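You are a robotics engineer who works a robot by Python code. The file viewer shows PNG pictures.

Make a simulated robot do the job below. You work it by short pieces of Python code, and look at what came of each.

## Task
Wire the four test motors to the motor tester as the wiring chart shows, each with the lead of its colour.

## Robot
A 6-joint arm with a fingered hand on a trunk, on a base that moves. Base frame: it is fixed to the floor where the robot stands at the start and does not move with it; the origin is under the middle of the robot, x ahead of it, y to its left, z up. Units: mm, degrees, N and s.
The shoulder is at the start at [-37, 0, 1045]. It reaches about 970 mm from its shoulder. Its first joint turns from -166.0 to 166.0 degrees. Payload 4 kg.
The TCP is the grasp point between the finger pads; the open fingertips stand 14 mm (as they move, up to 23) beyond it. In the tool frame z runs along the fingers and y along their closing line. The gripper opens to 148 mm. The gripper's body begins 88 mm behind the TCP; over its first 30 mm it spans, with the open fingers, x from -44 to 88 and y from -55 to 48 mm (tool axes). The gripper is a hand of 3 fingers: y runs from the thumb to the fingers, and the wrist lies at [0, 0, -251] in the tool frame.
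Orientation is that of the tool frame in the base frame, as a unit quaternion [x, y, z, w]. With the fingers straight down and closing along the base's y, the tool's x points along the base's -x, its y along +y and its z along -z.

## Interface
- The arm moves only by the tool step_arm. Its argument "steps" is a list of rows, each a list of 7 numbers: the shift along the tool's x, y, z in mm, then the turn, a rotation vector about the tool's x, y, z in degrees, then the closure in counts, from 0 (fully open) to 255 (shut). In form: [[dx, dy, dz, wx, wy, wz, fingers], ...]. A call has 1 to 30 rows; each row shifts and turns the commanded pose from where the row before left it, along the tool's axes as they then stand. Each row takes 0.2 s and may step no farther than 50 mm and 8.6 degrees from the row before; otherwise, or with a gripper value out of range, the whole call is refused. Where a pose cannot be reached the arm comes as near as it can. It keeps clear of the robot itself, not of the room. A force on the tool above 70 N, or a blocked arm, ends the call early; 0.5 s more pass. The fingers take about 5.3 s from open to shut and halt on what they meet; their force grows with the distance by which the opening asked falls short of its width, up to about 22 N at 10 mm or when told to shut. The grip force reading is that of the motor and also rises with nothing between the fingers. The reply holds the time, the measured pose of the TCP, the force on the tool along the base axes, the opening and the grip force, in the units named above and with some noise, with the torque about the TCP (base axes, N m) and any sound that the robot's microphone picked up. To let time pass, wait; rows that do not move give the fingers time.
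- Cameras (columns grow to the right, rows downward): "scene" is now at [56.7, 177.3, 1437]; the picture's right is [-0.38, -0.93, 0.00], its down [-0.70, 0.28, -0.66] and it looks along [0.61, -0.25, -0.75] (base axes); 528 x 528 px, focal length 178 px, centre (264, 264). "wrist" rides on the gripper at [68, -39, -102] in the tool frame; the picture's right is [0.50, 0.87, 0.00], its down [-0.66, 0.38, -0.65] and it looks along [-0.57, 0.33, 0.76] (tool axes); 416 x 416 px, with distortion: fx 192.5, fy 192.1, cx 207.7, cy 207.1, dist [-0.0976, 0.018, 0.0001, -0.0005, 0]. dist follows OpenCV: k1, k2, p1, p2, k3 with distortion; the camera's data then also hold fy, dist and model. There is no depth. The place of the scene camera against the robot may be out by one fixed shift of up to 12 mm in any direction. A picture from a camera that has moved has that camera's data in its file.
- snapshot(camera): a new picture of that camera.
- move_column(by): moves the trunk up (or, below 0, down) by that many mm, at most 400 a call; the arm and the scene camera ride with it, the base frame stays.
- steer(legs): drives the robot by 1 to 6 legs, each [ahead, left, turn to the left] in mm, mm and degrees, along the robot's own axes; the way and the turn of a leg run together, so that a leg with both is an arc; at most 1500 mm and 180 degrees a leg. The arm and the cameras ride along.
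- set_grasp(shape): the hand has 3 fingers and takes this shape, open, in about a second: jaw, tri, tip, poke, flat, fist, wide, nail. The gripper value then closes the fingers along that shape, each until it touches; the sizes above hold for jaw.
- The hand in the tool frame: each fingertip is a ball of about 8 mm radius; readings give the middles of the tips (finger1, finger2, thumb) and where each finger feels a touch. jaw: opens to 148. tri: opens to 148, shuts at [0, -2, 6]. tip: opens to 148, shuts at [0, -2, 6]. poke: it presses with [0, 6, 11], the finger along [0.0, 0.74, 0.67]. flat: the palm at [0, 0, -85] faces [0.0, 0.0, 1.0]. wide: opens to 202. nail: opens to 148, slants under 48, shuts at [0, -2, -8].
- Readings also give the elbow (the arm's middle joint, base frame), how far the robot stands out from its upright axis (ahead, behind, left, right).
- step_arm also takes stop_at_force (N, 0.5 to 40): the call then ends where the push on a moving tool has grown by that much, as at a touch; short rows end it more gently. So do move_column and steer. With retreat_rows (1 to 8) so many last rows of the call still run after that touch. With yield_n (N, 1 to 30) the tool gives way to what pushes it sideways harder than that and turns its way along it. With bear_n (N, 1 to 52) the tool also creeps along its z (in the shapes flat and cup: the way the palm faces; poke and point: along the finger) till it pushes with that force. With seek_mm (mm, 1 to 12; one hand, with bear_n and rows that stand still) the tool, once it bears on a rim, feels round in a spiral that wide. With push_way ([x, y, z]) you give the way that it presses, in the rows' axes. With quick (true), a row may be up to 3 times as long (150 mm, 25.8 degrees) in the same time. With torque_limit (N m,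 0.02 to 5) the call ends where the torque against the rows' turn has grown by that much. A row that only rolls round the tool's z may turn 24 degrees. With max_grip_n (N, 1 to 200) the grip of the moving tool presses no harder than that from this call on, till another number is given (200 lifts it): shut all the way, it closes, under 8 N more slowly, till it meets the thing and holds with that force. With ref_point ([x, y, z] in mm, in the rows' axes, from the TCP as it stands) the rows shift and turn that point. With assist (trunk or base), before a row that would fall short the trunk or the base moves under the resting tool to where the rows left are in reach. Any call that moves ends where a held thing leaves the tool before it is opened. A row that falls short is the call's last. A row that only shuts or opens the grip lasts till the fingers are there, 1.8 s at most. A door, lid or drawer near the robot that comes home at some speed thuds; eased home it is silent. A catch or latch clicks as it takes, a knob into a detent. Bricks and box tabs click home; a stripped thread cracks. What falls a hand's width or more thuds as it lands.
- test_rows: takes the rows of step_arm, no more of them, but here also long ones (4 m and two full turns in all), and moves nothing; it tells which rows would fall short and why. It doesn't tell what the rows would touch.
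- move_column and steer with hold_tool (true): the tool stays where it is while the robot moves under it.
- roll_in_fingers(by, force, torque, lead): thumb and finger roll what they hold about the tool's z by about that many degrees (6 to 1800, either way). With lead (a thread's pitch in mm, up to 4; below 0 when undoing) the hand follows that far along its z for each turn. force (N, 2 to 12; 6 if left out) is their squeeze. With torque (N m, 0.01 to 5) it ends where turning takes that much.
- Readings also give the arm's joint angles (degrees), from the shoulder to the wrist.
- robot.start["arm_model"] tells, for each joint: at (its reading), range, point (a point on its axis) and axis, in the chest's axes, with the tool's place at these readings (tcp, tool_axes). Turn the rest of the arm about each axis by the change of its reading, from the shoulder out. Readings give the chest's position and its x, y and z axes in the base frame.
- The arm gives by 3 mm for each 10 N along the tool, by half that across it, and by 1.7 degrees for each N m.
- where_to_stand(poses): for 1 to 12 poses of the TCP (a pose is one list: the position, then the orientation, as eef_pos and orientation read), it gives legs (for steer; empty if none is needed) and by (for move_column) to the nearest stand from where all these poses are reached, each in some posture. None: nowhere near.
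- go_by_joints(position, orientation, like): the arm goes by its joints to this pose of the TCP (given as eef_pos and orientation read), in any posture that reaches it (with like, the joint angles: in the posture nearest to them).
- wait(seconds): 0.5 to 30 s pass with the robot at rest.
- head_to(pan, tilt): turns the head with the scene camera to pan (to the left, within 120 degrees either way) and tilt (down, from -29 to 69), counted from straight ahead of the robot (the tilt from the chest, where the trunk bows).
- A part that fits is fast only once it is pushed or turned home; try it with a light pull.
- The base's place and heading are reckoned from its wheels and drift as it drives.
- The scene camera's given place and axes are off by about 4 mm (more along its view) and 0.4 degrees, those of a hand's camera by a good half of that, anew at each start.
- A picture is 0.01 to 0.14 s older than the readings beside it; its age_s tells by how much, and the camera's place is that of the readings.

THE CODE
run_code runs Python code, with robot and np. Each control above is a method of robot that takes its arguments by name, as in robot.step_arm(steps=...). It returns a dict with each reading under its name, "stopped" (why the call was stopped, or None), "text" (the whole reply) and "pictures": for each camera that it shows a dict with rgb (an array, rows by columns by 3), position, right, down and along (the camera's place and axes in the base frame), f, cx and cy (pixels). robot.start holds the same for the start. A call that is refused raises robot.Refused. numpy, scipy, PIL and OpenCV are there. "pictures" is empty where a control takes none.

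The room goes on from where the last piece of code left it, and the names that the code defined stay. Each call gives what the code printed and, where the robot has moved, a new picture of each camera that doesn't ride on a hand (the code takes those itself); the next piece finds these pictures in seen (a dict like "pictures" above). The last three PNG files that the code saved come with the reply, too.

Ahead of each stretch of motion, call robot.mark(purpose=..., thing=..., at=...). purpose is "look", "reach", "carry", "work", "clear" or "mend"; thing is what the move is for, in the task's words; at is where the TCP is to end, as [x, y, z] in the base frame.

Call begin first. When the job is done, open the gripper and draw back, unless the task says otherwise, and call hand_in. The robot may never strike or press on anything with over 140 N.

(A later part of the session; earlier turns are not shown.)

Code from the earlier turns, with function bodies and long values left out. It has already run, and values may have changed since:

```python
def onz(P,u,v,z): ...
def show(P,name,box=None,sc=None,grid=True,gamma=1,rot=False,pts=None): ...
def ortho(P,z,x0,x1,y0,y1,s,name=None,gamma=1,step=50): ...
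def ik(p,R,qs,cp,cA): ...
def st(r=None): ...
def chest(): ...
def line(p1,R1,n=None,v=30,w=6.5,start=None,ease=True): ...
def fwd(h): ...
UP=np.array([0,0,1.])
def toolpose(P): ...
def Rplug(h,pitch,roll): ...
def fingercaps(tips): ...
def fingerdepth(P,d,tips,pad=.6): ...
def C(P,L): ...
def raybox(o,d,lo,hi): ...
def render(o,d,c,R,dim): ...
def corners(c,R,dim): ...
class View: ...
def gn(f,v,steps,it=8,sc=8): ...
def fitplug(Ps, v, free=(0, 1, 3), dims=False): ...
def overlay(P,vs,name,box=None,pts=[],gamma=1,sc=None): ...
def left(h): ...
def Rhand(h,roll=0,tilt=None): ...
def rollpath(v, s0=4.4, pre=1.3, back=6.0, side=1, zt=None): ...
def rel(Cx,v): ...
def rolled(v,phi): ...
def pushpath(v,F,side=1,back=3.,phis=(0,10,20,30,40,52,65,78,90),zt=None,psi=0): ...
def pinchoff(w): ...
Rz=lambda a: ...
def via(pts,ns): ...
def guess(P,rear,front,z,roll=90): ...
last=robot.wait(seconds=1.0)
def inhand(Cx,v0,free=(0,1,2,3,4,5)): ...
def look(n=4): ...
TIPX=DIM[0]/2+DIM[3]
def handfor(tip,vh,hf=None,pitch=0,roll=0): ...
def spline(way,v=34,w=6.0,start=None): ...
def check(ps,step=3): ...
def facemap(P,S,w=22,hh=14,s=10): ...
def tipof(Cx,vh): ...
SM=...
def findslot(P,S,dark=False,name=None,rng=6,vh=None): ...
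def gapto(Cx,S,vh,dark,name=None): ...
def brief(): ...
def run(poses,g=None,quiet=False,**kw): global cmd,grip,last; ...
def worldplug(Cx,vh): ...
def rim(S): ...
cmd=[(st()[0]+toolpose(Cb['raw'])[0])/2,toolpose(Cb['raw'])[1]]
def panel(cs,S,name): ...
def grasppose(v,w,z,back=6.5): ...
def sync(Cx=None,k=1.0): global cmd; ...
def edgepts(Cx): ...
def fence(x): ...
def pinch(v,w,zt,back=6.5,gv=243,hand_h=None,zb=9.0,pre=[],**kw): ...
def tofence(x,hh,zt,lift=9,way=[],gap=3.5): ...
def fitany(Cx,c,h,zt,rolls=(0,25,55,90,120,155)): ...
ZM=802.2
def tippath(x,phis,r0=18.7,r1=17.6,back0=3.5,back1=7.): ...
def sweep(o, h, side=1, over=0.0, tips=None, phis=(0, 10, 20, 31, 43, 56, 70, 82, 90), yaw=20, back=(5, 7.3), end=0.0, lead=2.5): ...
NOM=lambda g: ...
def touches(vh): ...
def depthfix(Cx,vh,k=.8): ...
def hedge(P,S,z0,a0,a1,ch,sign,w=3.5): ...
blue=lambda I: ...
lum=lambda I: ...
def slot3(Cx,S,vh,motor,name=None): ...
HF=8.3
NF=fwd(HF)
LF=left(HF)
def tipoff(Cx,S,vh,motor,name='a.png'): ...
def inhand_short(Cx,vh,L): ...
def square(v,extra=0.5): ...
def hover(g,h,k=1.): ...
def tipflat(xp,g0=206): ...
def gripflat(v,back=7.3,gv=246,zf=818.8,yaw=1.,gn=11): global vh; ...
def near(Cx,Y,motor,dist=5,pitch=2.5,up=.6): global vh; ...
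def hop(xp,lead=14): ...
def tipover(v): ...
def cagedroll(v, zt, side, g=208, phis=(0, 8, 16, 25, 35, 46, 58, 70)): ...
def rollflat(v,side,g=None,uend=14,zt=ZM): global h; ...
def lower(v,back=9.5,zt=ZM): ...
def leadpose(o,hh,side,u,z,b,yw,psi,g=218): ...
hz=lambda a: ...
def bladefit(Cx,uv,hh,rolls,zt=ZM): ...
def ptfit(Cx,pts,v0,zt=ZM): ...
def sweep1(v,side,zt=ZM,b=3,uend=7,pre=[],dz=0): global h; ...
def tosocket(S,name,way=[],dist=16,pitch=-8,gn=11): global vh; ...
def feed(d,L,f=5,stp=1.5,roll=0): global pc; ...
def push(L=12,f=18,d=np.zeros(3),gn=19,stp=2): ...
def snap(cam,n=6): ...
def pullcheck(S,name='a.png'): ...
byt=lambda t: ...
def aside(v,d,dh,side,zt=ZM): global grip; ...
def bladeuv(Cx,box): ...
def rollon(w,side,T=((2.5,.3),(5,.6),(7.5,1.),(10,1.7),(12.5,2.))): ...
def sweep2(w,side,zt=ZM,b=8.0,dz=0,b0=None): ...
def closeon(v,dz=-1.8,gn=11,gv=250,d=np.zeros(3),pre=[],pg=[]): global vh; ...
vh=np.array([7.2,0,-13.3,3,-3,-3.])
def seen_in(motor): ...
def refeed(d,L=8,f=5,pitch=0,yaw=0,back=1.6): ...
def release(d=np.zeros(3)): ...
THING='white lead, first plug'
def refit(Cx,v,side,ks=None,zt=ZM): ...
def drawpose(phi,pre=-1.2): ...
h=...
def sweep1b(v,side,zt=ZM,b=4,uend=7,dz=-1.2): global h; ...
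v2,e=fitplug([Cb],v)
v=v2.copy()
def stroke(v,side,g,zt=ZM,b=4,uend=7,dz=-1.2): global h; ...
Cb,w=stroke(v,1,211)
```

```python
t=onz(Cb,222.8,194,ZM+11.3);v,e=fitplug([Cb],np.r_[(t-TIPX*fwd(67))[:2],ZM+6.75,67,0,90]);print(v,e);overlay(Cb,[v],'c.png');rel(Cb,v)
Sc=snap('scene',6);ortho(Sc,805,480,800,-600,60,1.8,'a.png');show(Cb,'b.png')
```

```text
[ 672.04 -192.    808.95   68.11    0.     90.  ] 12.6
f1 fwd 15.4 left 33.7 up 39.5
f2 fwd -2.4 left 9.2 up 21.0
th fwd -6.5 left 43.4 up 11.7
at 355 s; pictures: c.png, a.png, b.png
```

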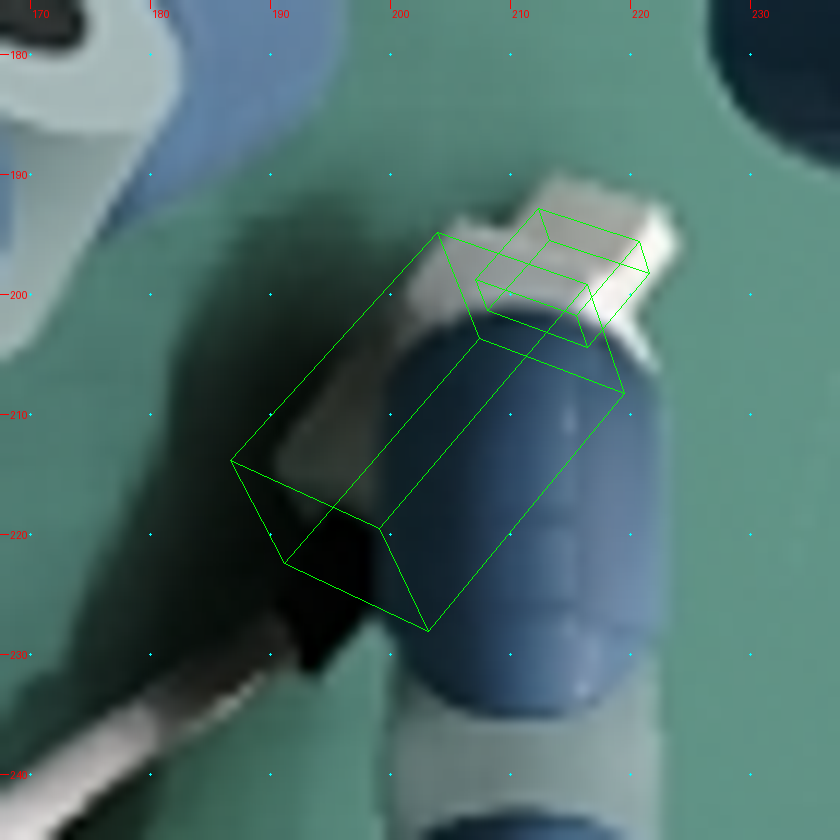

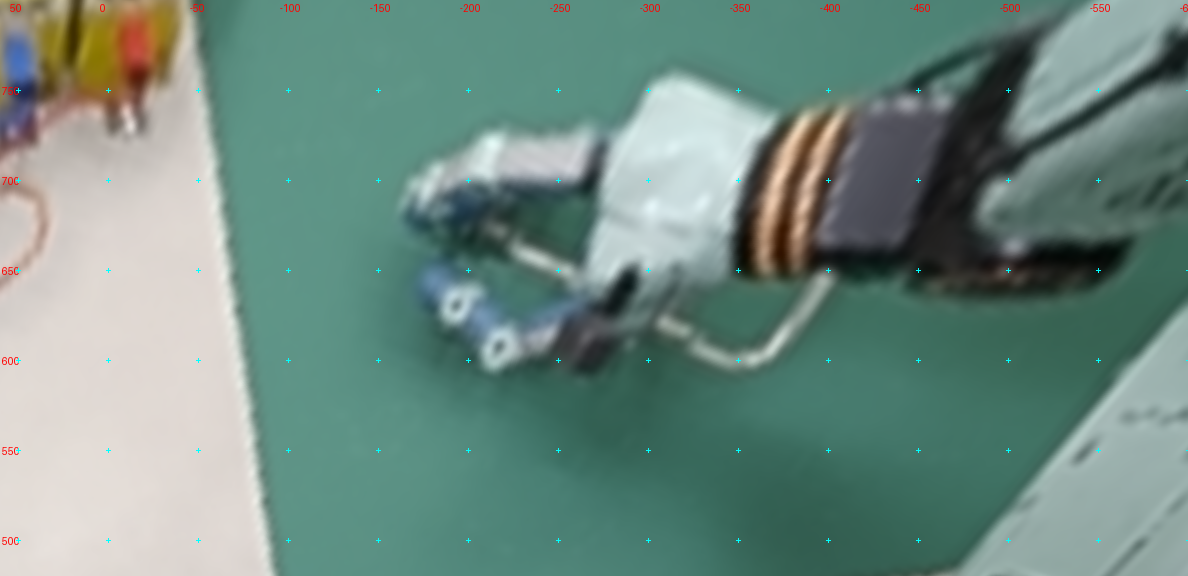

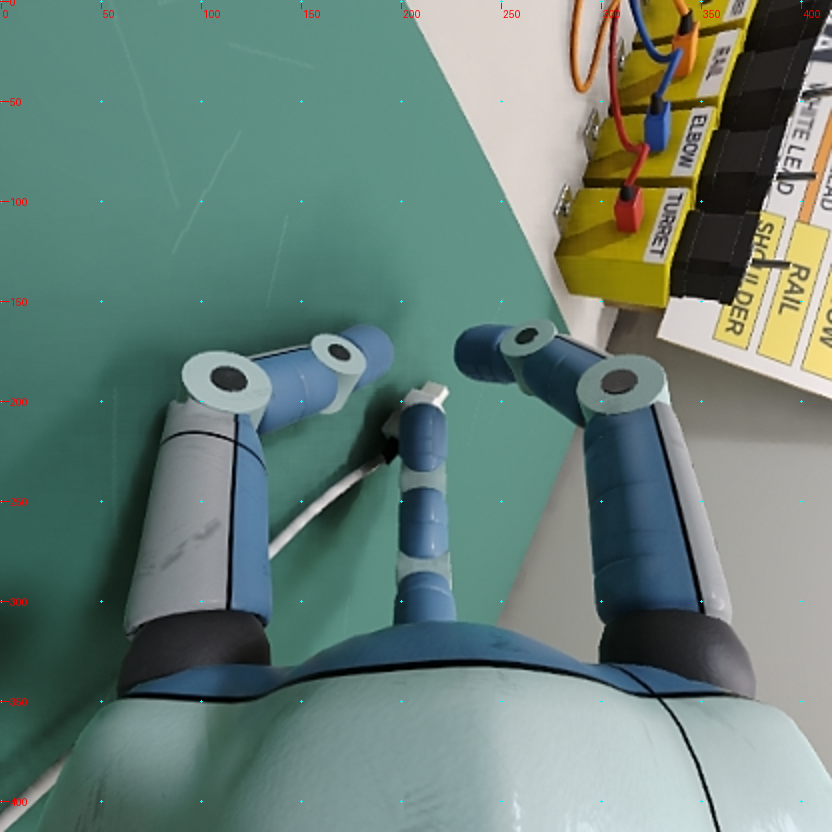

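```python
a=onz(Cb,206,193.7,ZM);b_=onz(Cb,190.4,214,ZM);print(a,b_,np.linalg.norm(a-b_));hh=np.degrees(np.arctan2(*(a-b_)[[1,0]]))
v=np.r_[((a+b_)/2-5.6*left(hh))[:2],ZM+6.75,hh,0,90];print(v);overlay(Cb,[v],'c.png');rel(Cb,v)
o=np.r_[v[:2],ZM]+5.6*left(hh)
for u,z,b,yw,psi in((-26,26,3,20,0),(-10,18,3,18,-10),(-3,21,3,13,-16),(7,21,3,8,-17),(12,22,7,6,-21),(22,22,7,0,-22),(30,10,8,0,0)):
    print(u,end=' ');q,e=ik(*leadpose(o,hh,-1,u,z,b,yw,psi),np.array([28,60,0,55,-130,-85,120.]),*chest());print(np.round(q),round(e,2))
```

```text
[ 672.93 -177.12  802.2 ] [ 666.77 -199.19  802.2 ] 22.912413331458982
[ 675.25 -189.66  808.95   74.41    0.     90.  ]
f1 fwd 15.9 left 34.3 up 39.5
f2 fwd -4.5 left 11.9 up 21.0
th fwd -4.8 left 46.3 up 11.7
-26 [  23.   58.    0.   54. -135.  -88.  108.] 0.0
-10 [  23.   62.    0.   49. -136.  -95.  116.] 0.0
-3 [  24.   62.    0.   51. -135.  -95.  123.] 0.0
7 [  25.   57.    0.   60. -134.  -89.  123.] 0.0
12 [  25.   58.    0.   60. -134.  -91.  127.] 0.0
22 [  26.   53.    0.   69. -132.  -85.  128.] 0.0
30 [  27.   44.    0.   90. -122.  -67.  100.] 0.0
at 355 s; pictures: c.png
```

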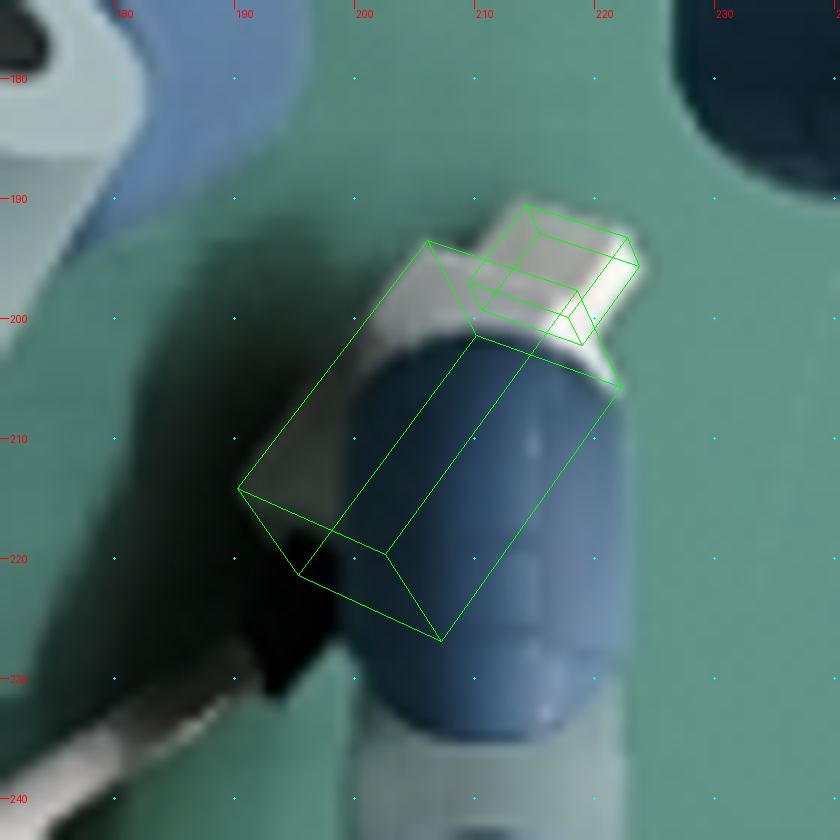

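```python
e1,e2=onz(Cb,288,196,ZM),onz(Cb,252,305,ZM);print(e1,e2)
p,R=leadpose(o,hh,-1,-3,21,3,13,-16);wr=p-251*R[:,2];xe=np.interp(wr[1],[e2[1],e1[1]],[e2[0],e1[0]]);print(wr,xe)
if xe-wr[0]>95:
    s=leadpose(o,hh,-1,-27,26,3,20,0,211)
    robot.mark(purpose='mend',thing=THING+' (tip it the other way)',at=s[0].tolist())
    ps=spline([leadpose(np.r_[v[:2],ZM],hh,1,-12,29,5,3,-3,211),s],v=16,w=6);assert check(ps);run(ps)
    Cb=look();sync();v=fitany(Cb,v,v[3],ZM,(90,0));overlay(Cb,[v],'a.png');rel(Cb,v);show(Cb,'b.png')
```

```text
[912.89 -66.59 802.2 ] [1013.44 -302.3   802.2 ]
[ 725.14 -389.7   979.33] 1013.4434532714954
n 8 min [  23.   38.   53. -135.  -89.   80.    0.] max [  28.   58.  101. -110.  -61.  108.    0.] maxstep [ 1.  5. 11.  5.  6.  8.  0.]
t 357.5 F fwd -0.5 left 0.0 up -0.2 grip 0.0 [[18.1, 10.2, 6.1], [-16.8, 10.4, 6.5], [-0.4, -21.5, 5.7]] None
  at [ 714.3 -197.3  839. ] off plan [ 1.51 -2.93 -0.86] [-0.17  0.13 -0.33] q [  24.   59.    0.   52. -135.  -89.  109.]
sync [ 0.74 -2.52 -1.42] [-0.28  0.16 -0.29]
[(91, 12.6), (0, 17.5)]
[ 675.3  -190.82  809.07   74.01    0.     90.99] 12.5
f1 fwd 22.2 left -31.0 up 49.2
f2 fwd 9.5 left -54.4 up 26.5
th fwd -4.5 left -21.4 up 25.9
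at 358 s; pictures: scene, a.png, b.png
```

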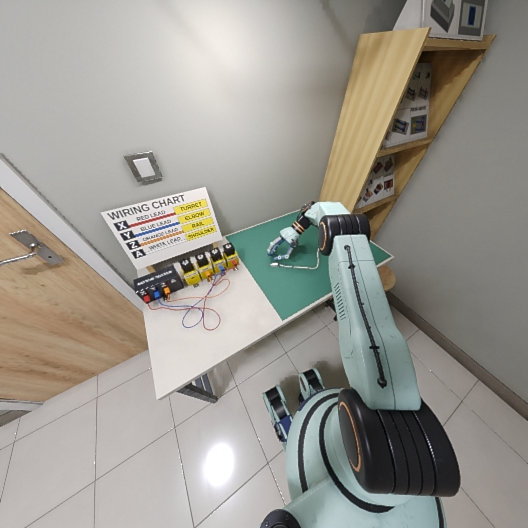

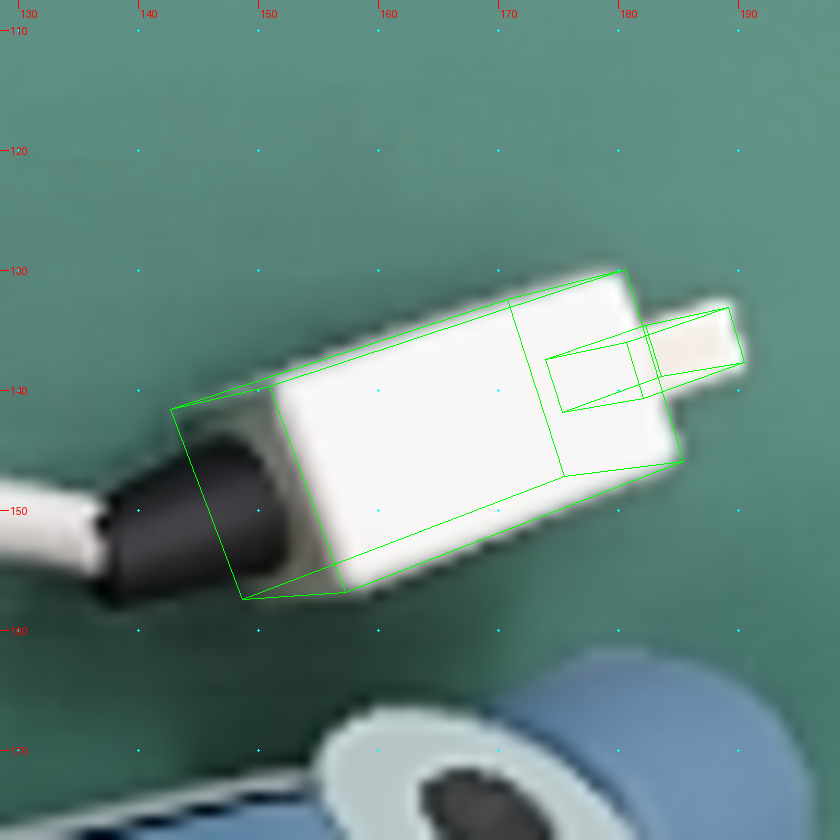

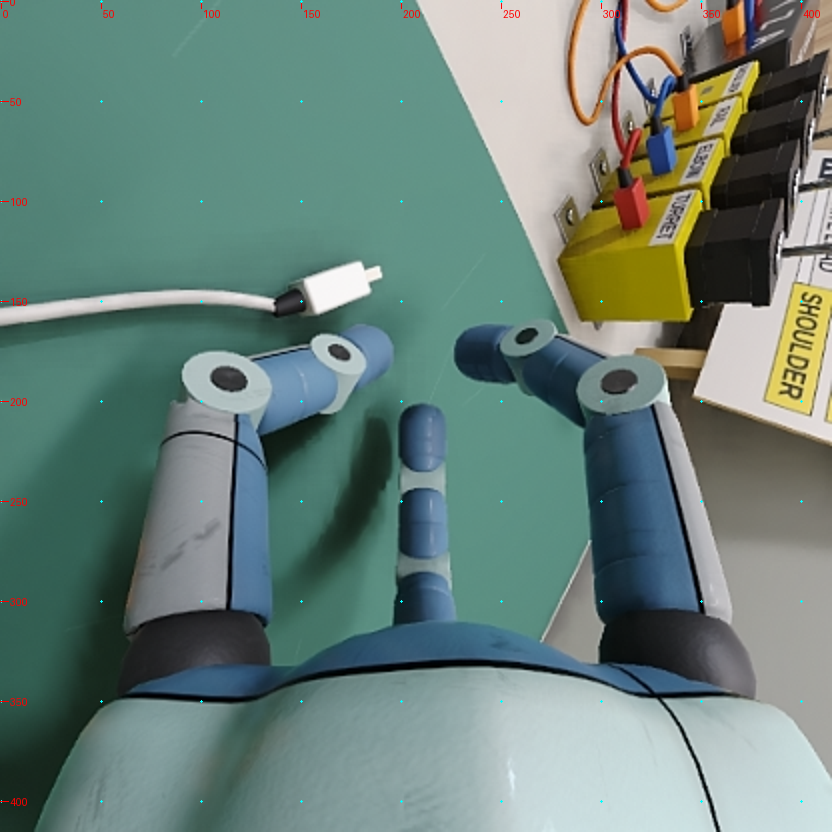

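```python
h=hh=v[3];o=np.r_[v[:2],ZM]+5.6*left(hh);piv=o-165*fwd(hh)
def slid(s): a=np.degrees(s/165);return piv+Rz(a)@(o-piv),hh+a*1.2
s0=leadpose(o,hh,-1,-25.5,10.3,3,20,0,211)
ps=[(s0[0]+k*UP,s0[1]) for k in (11,4,0)]+[leadpose(*slid(s),-1,-20,10.6,3,yw,0,211) for s,yw in((2,19),(10,17.5),(18,16),(25,15),(31,15))]
assert check(ps);run(ps)
Cb=look();sync(k=.7);c,h2=slid(31);w=fitany(Cb,c-5.6*left(h2),h2,ZM,(90,65,45));overlay(Cb,[w],'a.png');rel(Cb,w)
```

```text
n 8 min [  22.   56.   53. -139.  -88.  100.    0.] max [  23.   59.   60. -135.  -86.  108.    0.] maxstep [0. 2. 3. 1. 1. 1. 0.]
t 359.6 F fwd 0.2 left -0.1 up 1.6 grip 0.1 [[18.1, 10.2, 6.1], [-16.8, 10.4, 6.5], [-0.3, -19.3, 6.1]] [None, None, [-0.8, -31.4, 2.3]]
  at [ 675.7 -179.9  824.8] off plan [-0.67  1.52  0.34] [0.   0.03 0.01] q [  22.   56.    0.   61. -139.  -88.  100.]
sync [-0.68  1.86 -0.18] [-0.15 -0.11 -0.14]
[(46, 7.4), (47, 7.4), (99, 13.8)]
[ 642.86 -185.16  810.95   98.82    0.     46.65] 7.5
f1 fwd 19.3 left -32.2 up 35.1
f2 fwd 0.3 left -50.8 up 12.5
th fwd -2.2 left -16.9 up 12.3
at 360 s; pictures: scene, a.png
```

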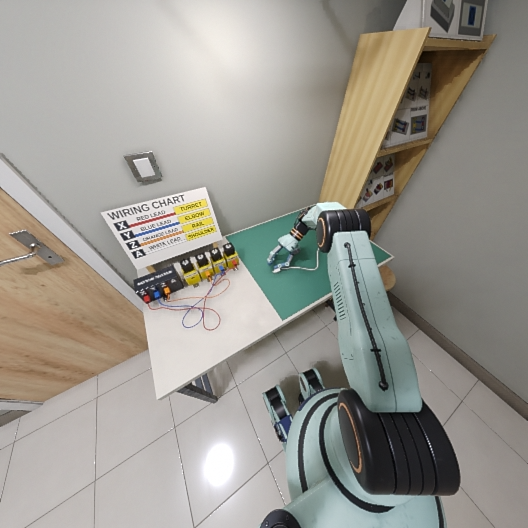

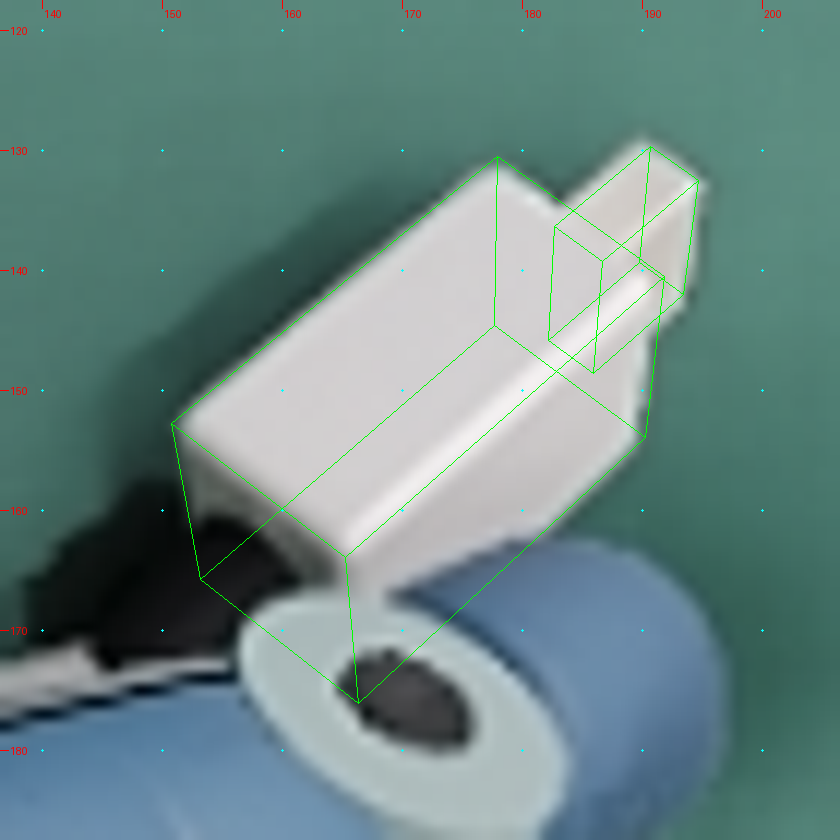

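```python
h=hh=w[3];o=np.r_[w[:2],ZM]-.5*left(hh)
ps=[leadpose(o,hh,-1,u,z,b,yw,psi,211) for u,z,b,yw,psi in((-14.3,13,2.5,5,-3),(-12,16.2,3,7,-7),(-9.5,18.7,3.5,8,-11),(-6.8,19.8,4,8,-13.5),(-4,20,4,8,-14),(-1.2,20.2,4,8,-14),(1.6,20.8,4,7,-15),(4.5,21.3,4,6,-15.5))]
assert check(ps);run(ps)
Cb=look();w=refit(Cb,w,-1)
```

```text
n 8 min [  20.   58.   41. -145. -105.  104.    0.] max [  21.   65.   56. -141.  -92.  115.    0.] maxstep [1. 3. 6. 2. 5. 4. 0.]
t 361.5 F fwd 0.1 left -0.7 up -1.0 grip 0.0 [[18.1, 10.2, 6.1], [-16.8, 10.4, 6.5], [-0.3, -21.1, 5.5]] None
  at [ 658.2 -182.8  830.9] off plan [-0.5  -0.53  0.87] [-0.19 -0.16 -0.01] q [  20.   62.    0.   47. -145. -103.  115.]
[(96, 4, 4.4), (96, 3, 4.4), (96, 3, 4.4), (96, 4, 4.7), (96, 4, 4.8), (96, 4, 4.9), (96, 4, 5.0), (90, 36, 6.2), (92, 68, 6.4), (92, 18, 9.2), (93, 17, 9.3), (93, 17, 9.7)]
[ 633.79 -184.03  808.23   96.05    0.      3.92] 4.8
f1 fwd 20.0 left -23.7 up 42.7
f2 fwd 2.7 left -37.5 up 15.7
th fwd -4.4 left -3.8 up 24.6
at 362 s; pictures: scene, b.png, a.png
```

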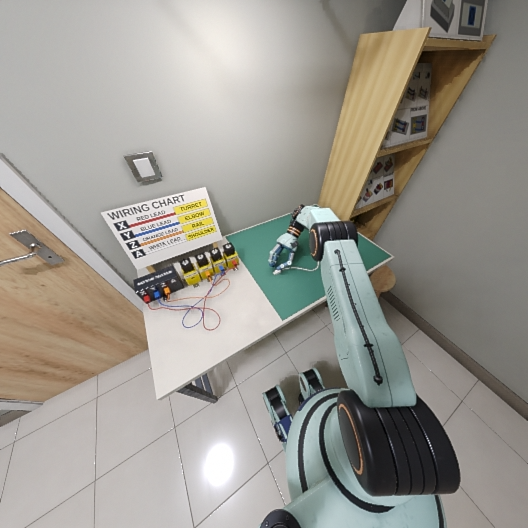

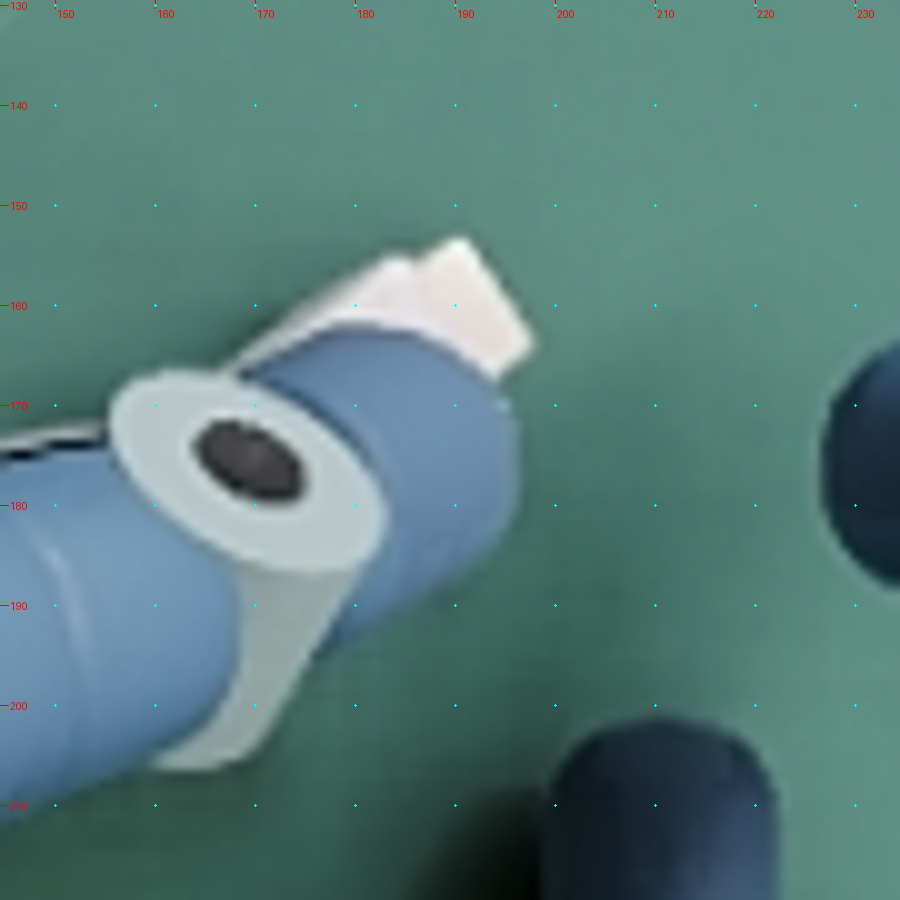

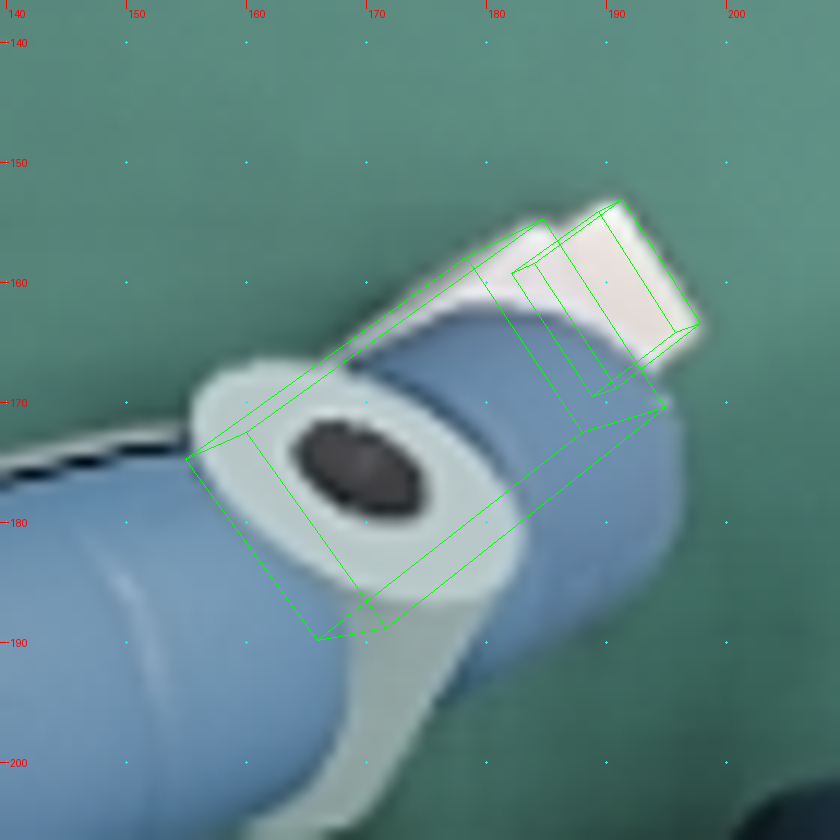

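```python
h=hh=w[3];o=np.r_[w[:2],ZM];off=toolpose(Cb['raw'])[0]-cmd[0];off[2]=.3*(off[2]+st()[0][2]-cmd[0][2]);print(off);b=8.3
T=((-2,21.7,5,7,-18,218),(1,22,6,6,-21,224),(4.5,22,7,4,-22,224),(8,22,b,2,-22,224),(12,21.8,b,0,-22,224),(15.3,20.3,b,0,-18.5,218),(16.9,17.5,b,0,-14,218),(17.3,14.8,b,0,-9.3,218),(17.2,12.2,b,0,-4.6,218),(16.6,9.6,b,0,0,218))
ps=[leadpose(o-off,hh,-1,*t) for t in T];gs=[t[-1] for t in T]
assert check(ps);run(ps[:2],gs[:2])
if np.abs(np.array(last['fingertips'])-NOM(224)).max()<2.2:
    run(ps[2:],gs[2:])
    Cb=look();w=fitany(Cb,w,hh,ZM,(0,30,90,150));overlay(Cb,[w],'b.png');rel(Cb,w)
else:
    Cb=look();w=refit(Cb,w,-1)
```

```text
[-1.54  2.36  0.61]
n 10 min [  21.   49.   45. -145. -106.   96.    0.] max [  26.   65.   76. -136.  -81.  121.    0.] maxstep [1. 2. 5. 2. 4. 6. 0.]
t 362.4 F fwd -0.1 left 0.8 up -0.5 grip 0.6 [[6.6, 2.4, 0.6], [-5.9, 2.5, 0.3], [0.5, -9.2, 1.3]] None
  at [ 649.9 -187.5  831.3] off plan [-1.89  0.33  3.33] [-0.15 -0.15  0.19] q [  21.   64.    0.   46. -145. -105.  120.]
[(117, 21, 13.5), (117, 23, 13.8), (117, 22, 14.1), (111, 2, 14.3), (114, 5, 14.4), (108, -3, 14.8), (106, -3, 15.0), (97, 46, 16.0), (77, 13, 16.8), (77, 12, 16.9), (92, 89, 18.7), (93, 61, 19.0)]
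[ 639.66 -184.32  809.82  116.52    0.     21.06] 13.2
f1 fwd -1.6 left -10.0 up 34.2
f2 fwd -9.2 left -11.3 up 24.4
th fwd -5.6 left 1.0 up 28.3
at 363 s; pictures: scene, b.png, a.png
```

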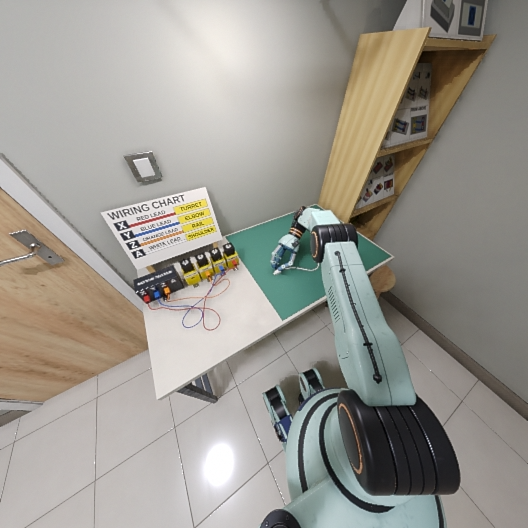

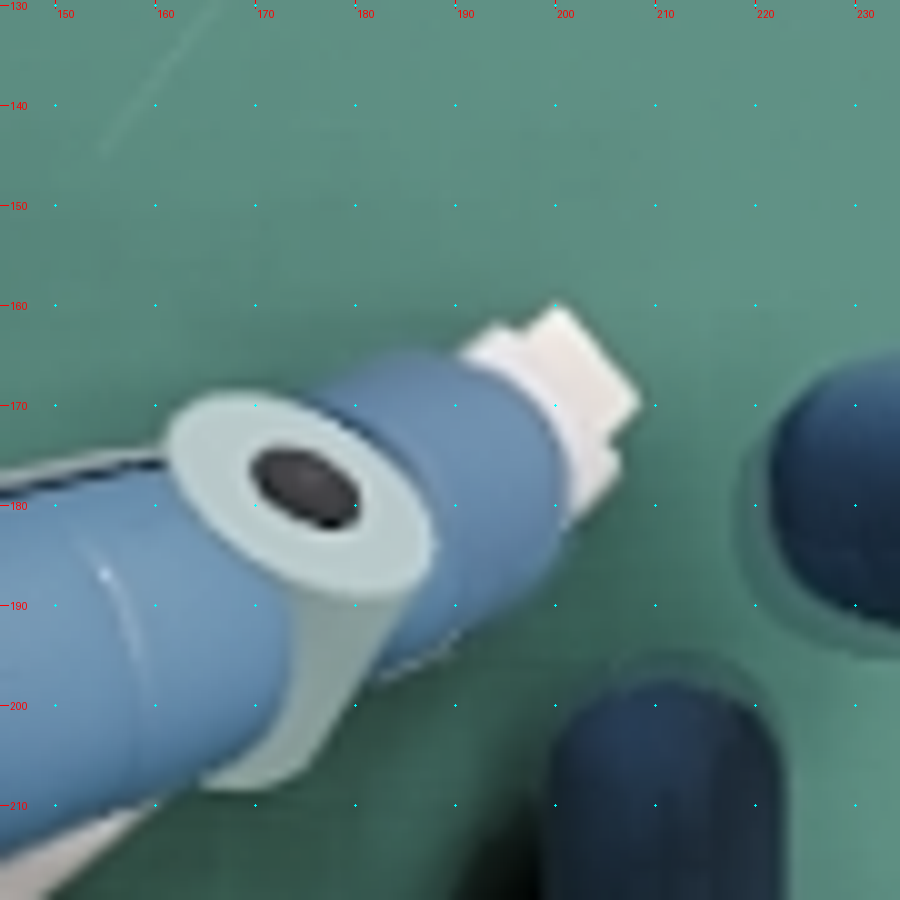

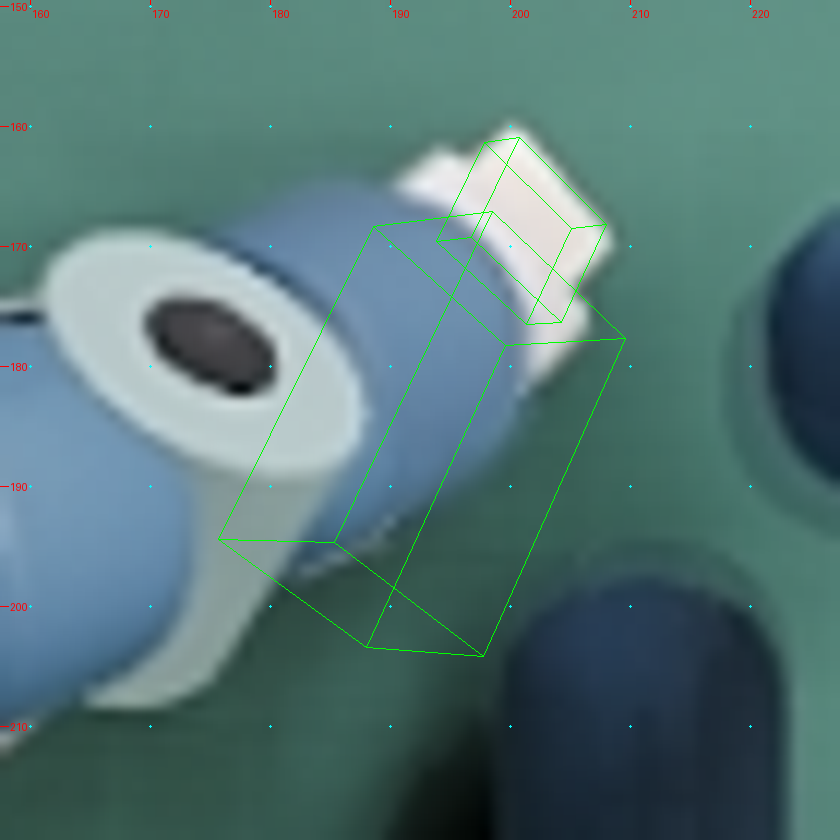

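```python
r=robot.snapshot(camera='wrist');print(r.get('fingertips'))
last=dict(last);last['fingertips']=r.get('fingertips') or NOM(224).tolist()
Cb=look();w,e=fitplug([Cb],np.array([633.8,-184.5,808.1,96,0,3.]),free=(0,1,3,5));print(w,e);overlay(Cb,[w],'a.png');rel(Cb,w)
off=toolpose(Cb['raw'])[0]-cmd[0];print(off)
```

```text
None
[ 633.85 -184.71  808.1    96.18    0.      4.77] 6.0
f1 fwd 12.5 left -17.2 up 37.8
f2 fwd -2.9 left -25.9 up 14.3
th fwd -6.0 left 1.5 up 24.7
[-2.    1.66  1.16]
at 363 s; pictures: a.png
```

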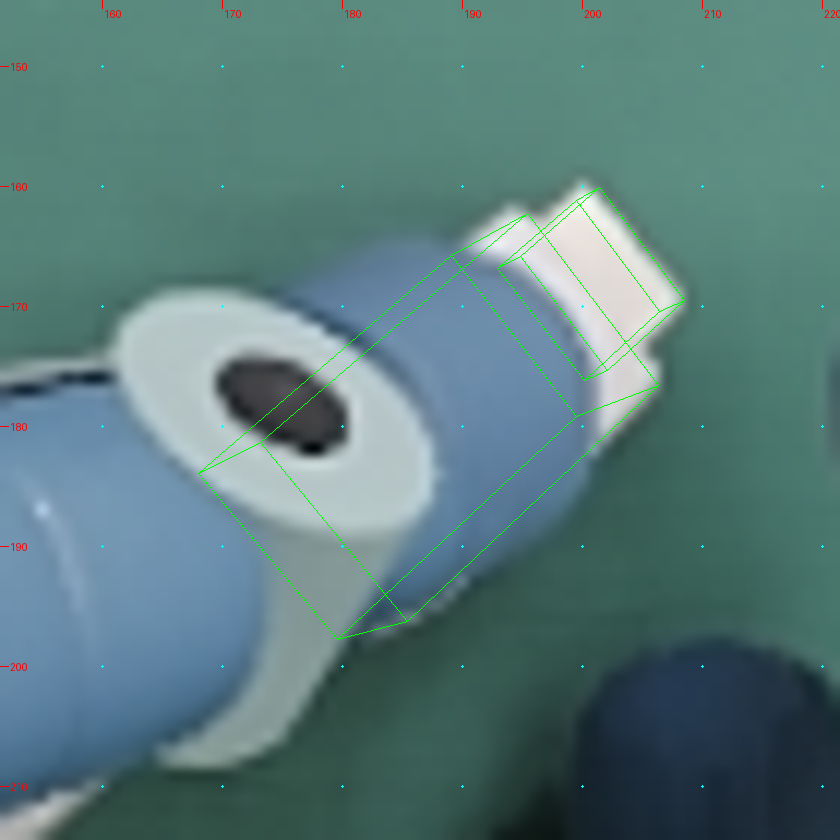

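```python
import inspect
robot.mark(purpose='reach',thing=THING,at=[float(x) for x in ps[-1][0]])
run(ps[2:],gs[2:])
Cb=look(); w=fitany(Cb,w,hh,ZM,(0,30,90,150)); print(w); print(rel(Cb,w))
```

```text
t 364.9 F fwd 0.6 left -0.3 up -0.4 grip 0.0 [[16.1, 8.3, 6.1], [-17.2, 10.8, 5.6], [-0.5, -19.0, 6.2]] None
  at [ 634.2 -194.1  823.2] off plan [-1.44 -1.29  1.1 ] [-0.44 -0.21 -0.2 ] q [  26.   49.    0.   77. -136.  -80.   96.]
[(-1, 16.2), (180, 17.2), (0, 17.3), (90, 17.5)]
[ 635.1  -183.75  807.9   104.26    0.     -0.93] 16.3
[ 635.1  -183.75  807.9   104.26    0.     -0.93]
f1 fwd 8.5 left 1.8 up 31.5
f2 fwd -13.0 left -14.0 up 11.4
th fwd -7.8 left 19.7 up 10.7
None
at 365 s; pictures: scene
```

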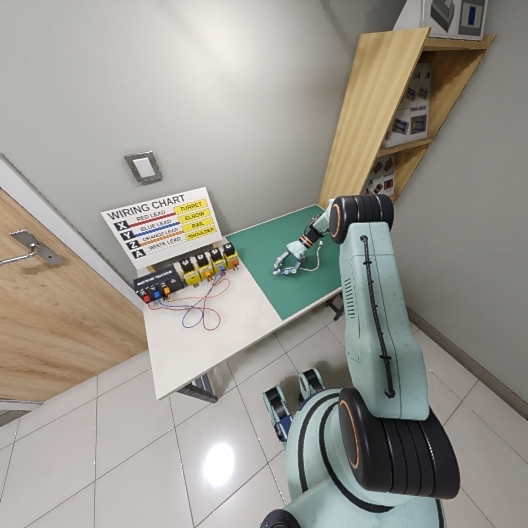

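```python
overlay(Cb,[w],'a.png',box=(165,135,255,225),gamma=1.3); show(Cb,'b.png',(165,135,255,225),10,gamma=1.6); show(Cb,'c.png')
```

```text
at 365 s; pictures: a.png, b.png, c.png
```

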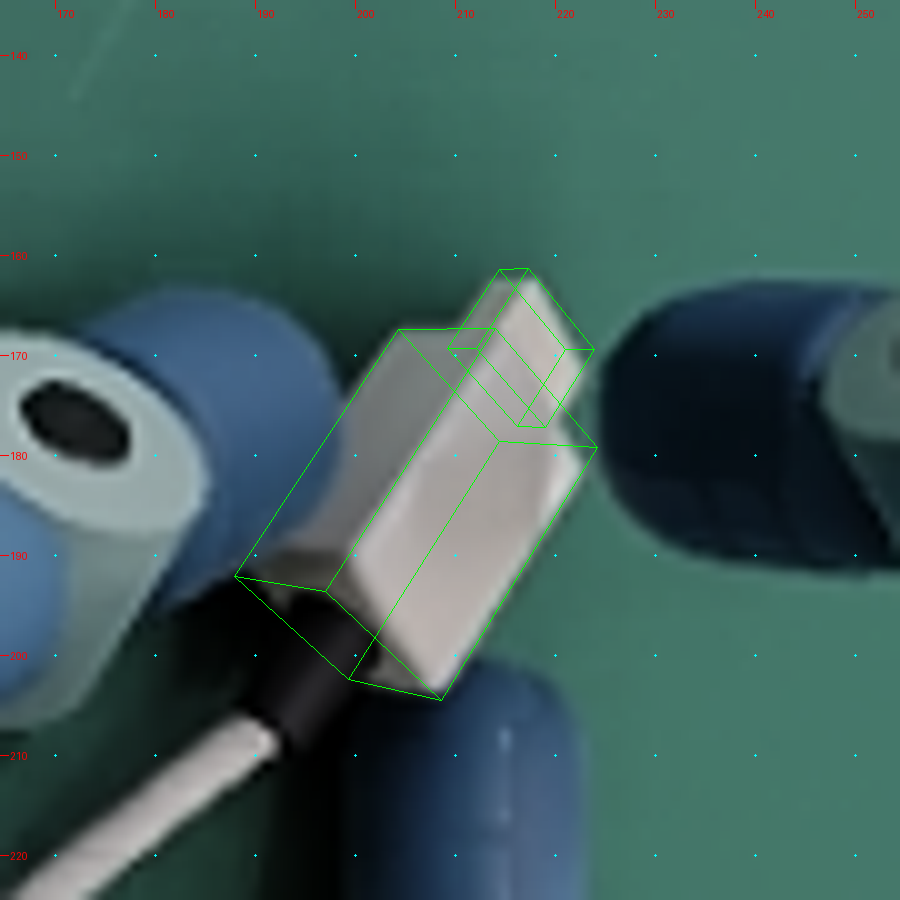

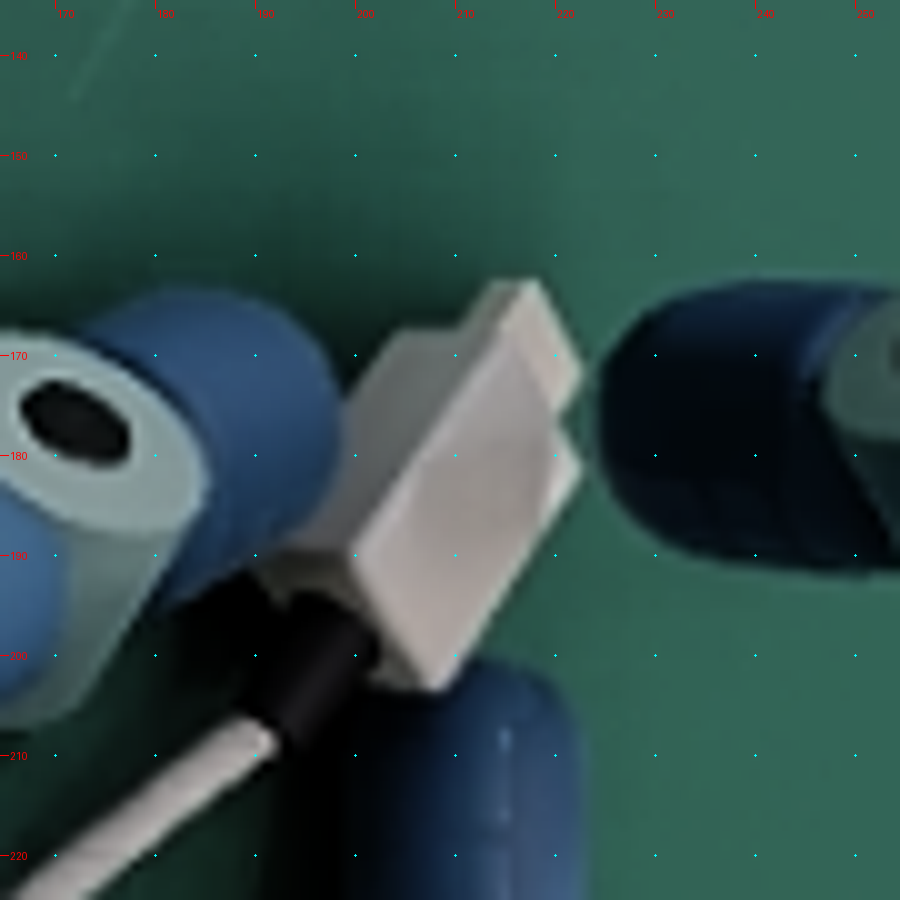

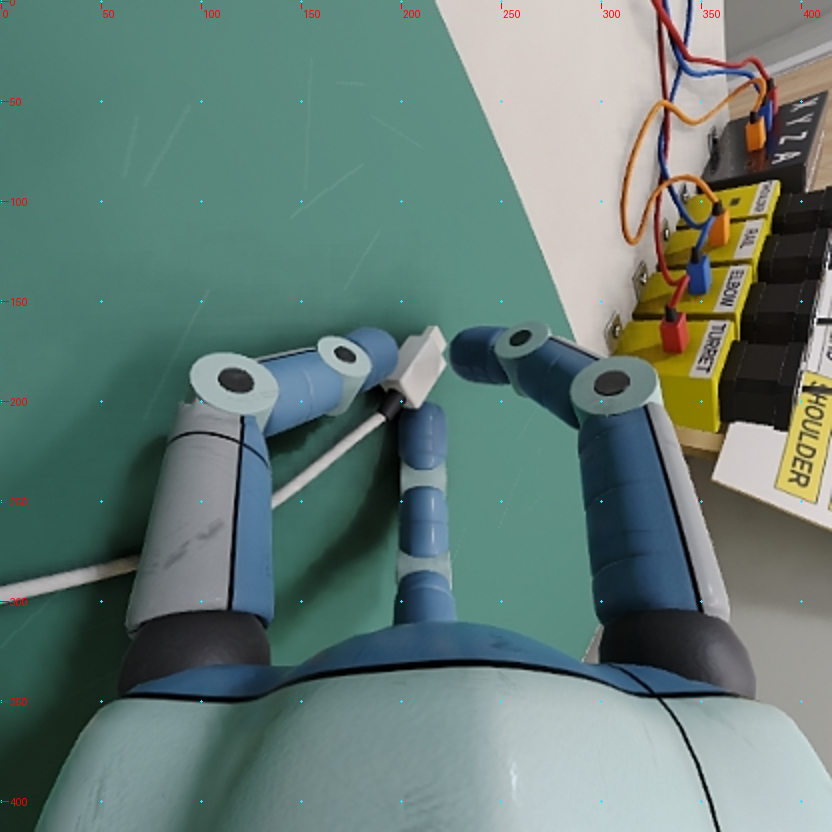

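```python
sync(Cb,k=.9)
dz=821.0-cmd[0][2]; print(dz)
Cb=closeon(w,dz=dz,d=-2.3*left(104)+1.8*fwd(104))
```

```text
sync [-1.62 -0.47  0.61] [-0.39 -0.05 -0.29]
-1.6436112550584312
t 366.4 F fwd -0.0 left -0.1 up 0.4 grip 7.6 [[4.0, 1.8, 0.8], [-10.4, 9.2, 5.4], [-0.3, -13.9, 5.2]] [[-0.7, 3.9, 9.3], [-8.3, 4.9, 5.1], [-2.3, -9.1, 4.9]]
  at [ 636.  -189.9  821.9] off plan [0.03 1.03 0.9 ] [-0.33  0.05 -0.26] q [  25.   49.    0.   77. -136.  -80.   96.]
vh [  8.7   -1.77 -13.55   4.5  -10.24  -5.58] 11.3
D 25.2122985862059
at 366 s; pictures: scene, a.png
```

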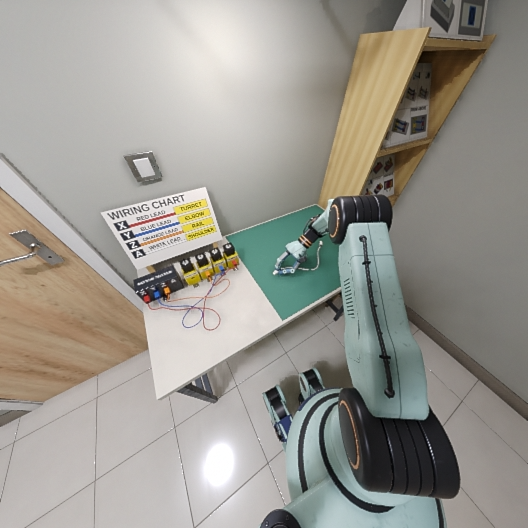

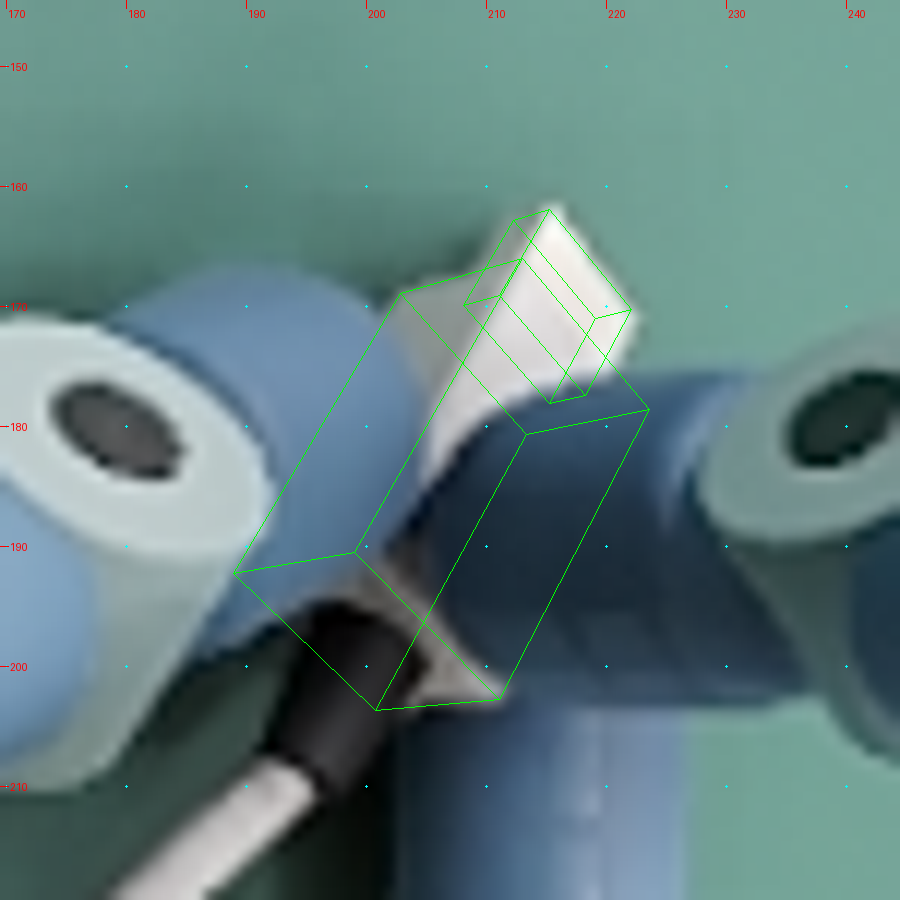

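```python
S=np.r_[SM['SHOULDER'][:2],840.15]+1.5*NF; print(S, SM)
P=snap('scene',8); show(P,'a.png',(125,220,345,345),5)
show(Cb,'b.png',(280,0,416,220),5)
v_=vh.copy(); v_[4]=-8; v_[3]*=.7; v_[5]*=.5
h=HF
pe,Re=handfor(S-16*NF,v_); print(pe)
way=[(np.array([622,-110,872.]),Rhand(66)),(np.array([618,50,895.]),Rhand(24))]
ps=spline([(cmd[0]+16*UP+2*LF,cmd[1])]+way+[(pe-10*NF+3*UP-6*LF,Re),(pe,Re)],v=32,w=6.5)
print(len(ps),check(ps)); print(np.round([p for p,R in ps]))
```

```text
[715.68 164.52 840.15] {'TURRET': array([740.8, -14.8, 840.2]), 'ELBOW': array([732. ,  44.9, 840.2]), 'RAIL': array([723.1, 104.5, 840.2]), 'SHOULDER': array([714.2, 164.3, 840.2])}
[670.08 159.53 852.47]
n 20 min [ -34.   14.   77. -136.  -81.   43.    0.] max [ 26.  49. 134.  39. -27.  99.   0.] maxstep [ 7.  5.  7. 21.  5. 11.  0.]
20 True
[[ 636. -190.  829.]
 [ 635. -188.  840.]
 [ 633. -179.  849.]
 [ 630. -164.  857.]
 [ 627. -146.  863.]
 [ 624. -127.  868.]
 [ 622. -108.  872.]
 [ 621.  -89.  877.]
 [ 620.  -69.  881.]
 [ 619.  -47.  885.]
 [ 619.  -24.  889.]
 [ 618.   -1.  892.]
 [ 618.   23.  894.]
 [ 618.   46.  895.]
 [ 621.   72.  891.]
 [ 631.  101.  881.]
 [ 645.  128.  867.]
 [ 658.  148.  857.]
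 [ 666.  157.  854.]
 [ 670.  160.  852.]]
at 366 s; pictures: a.png, b.png
```

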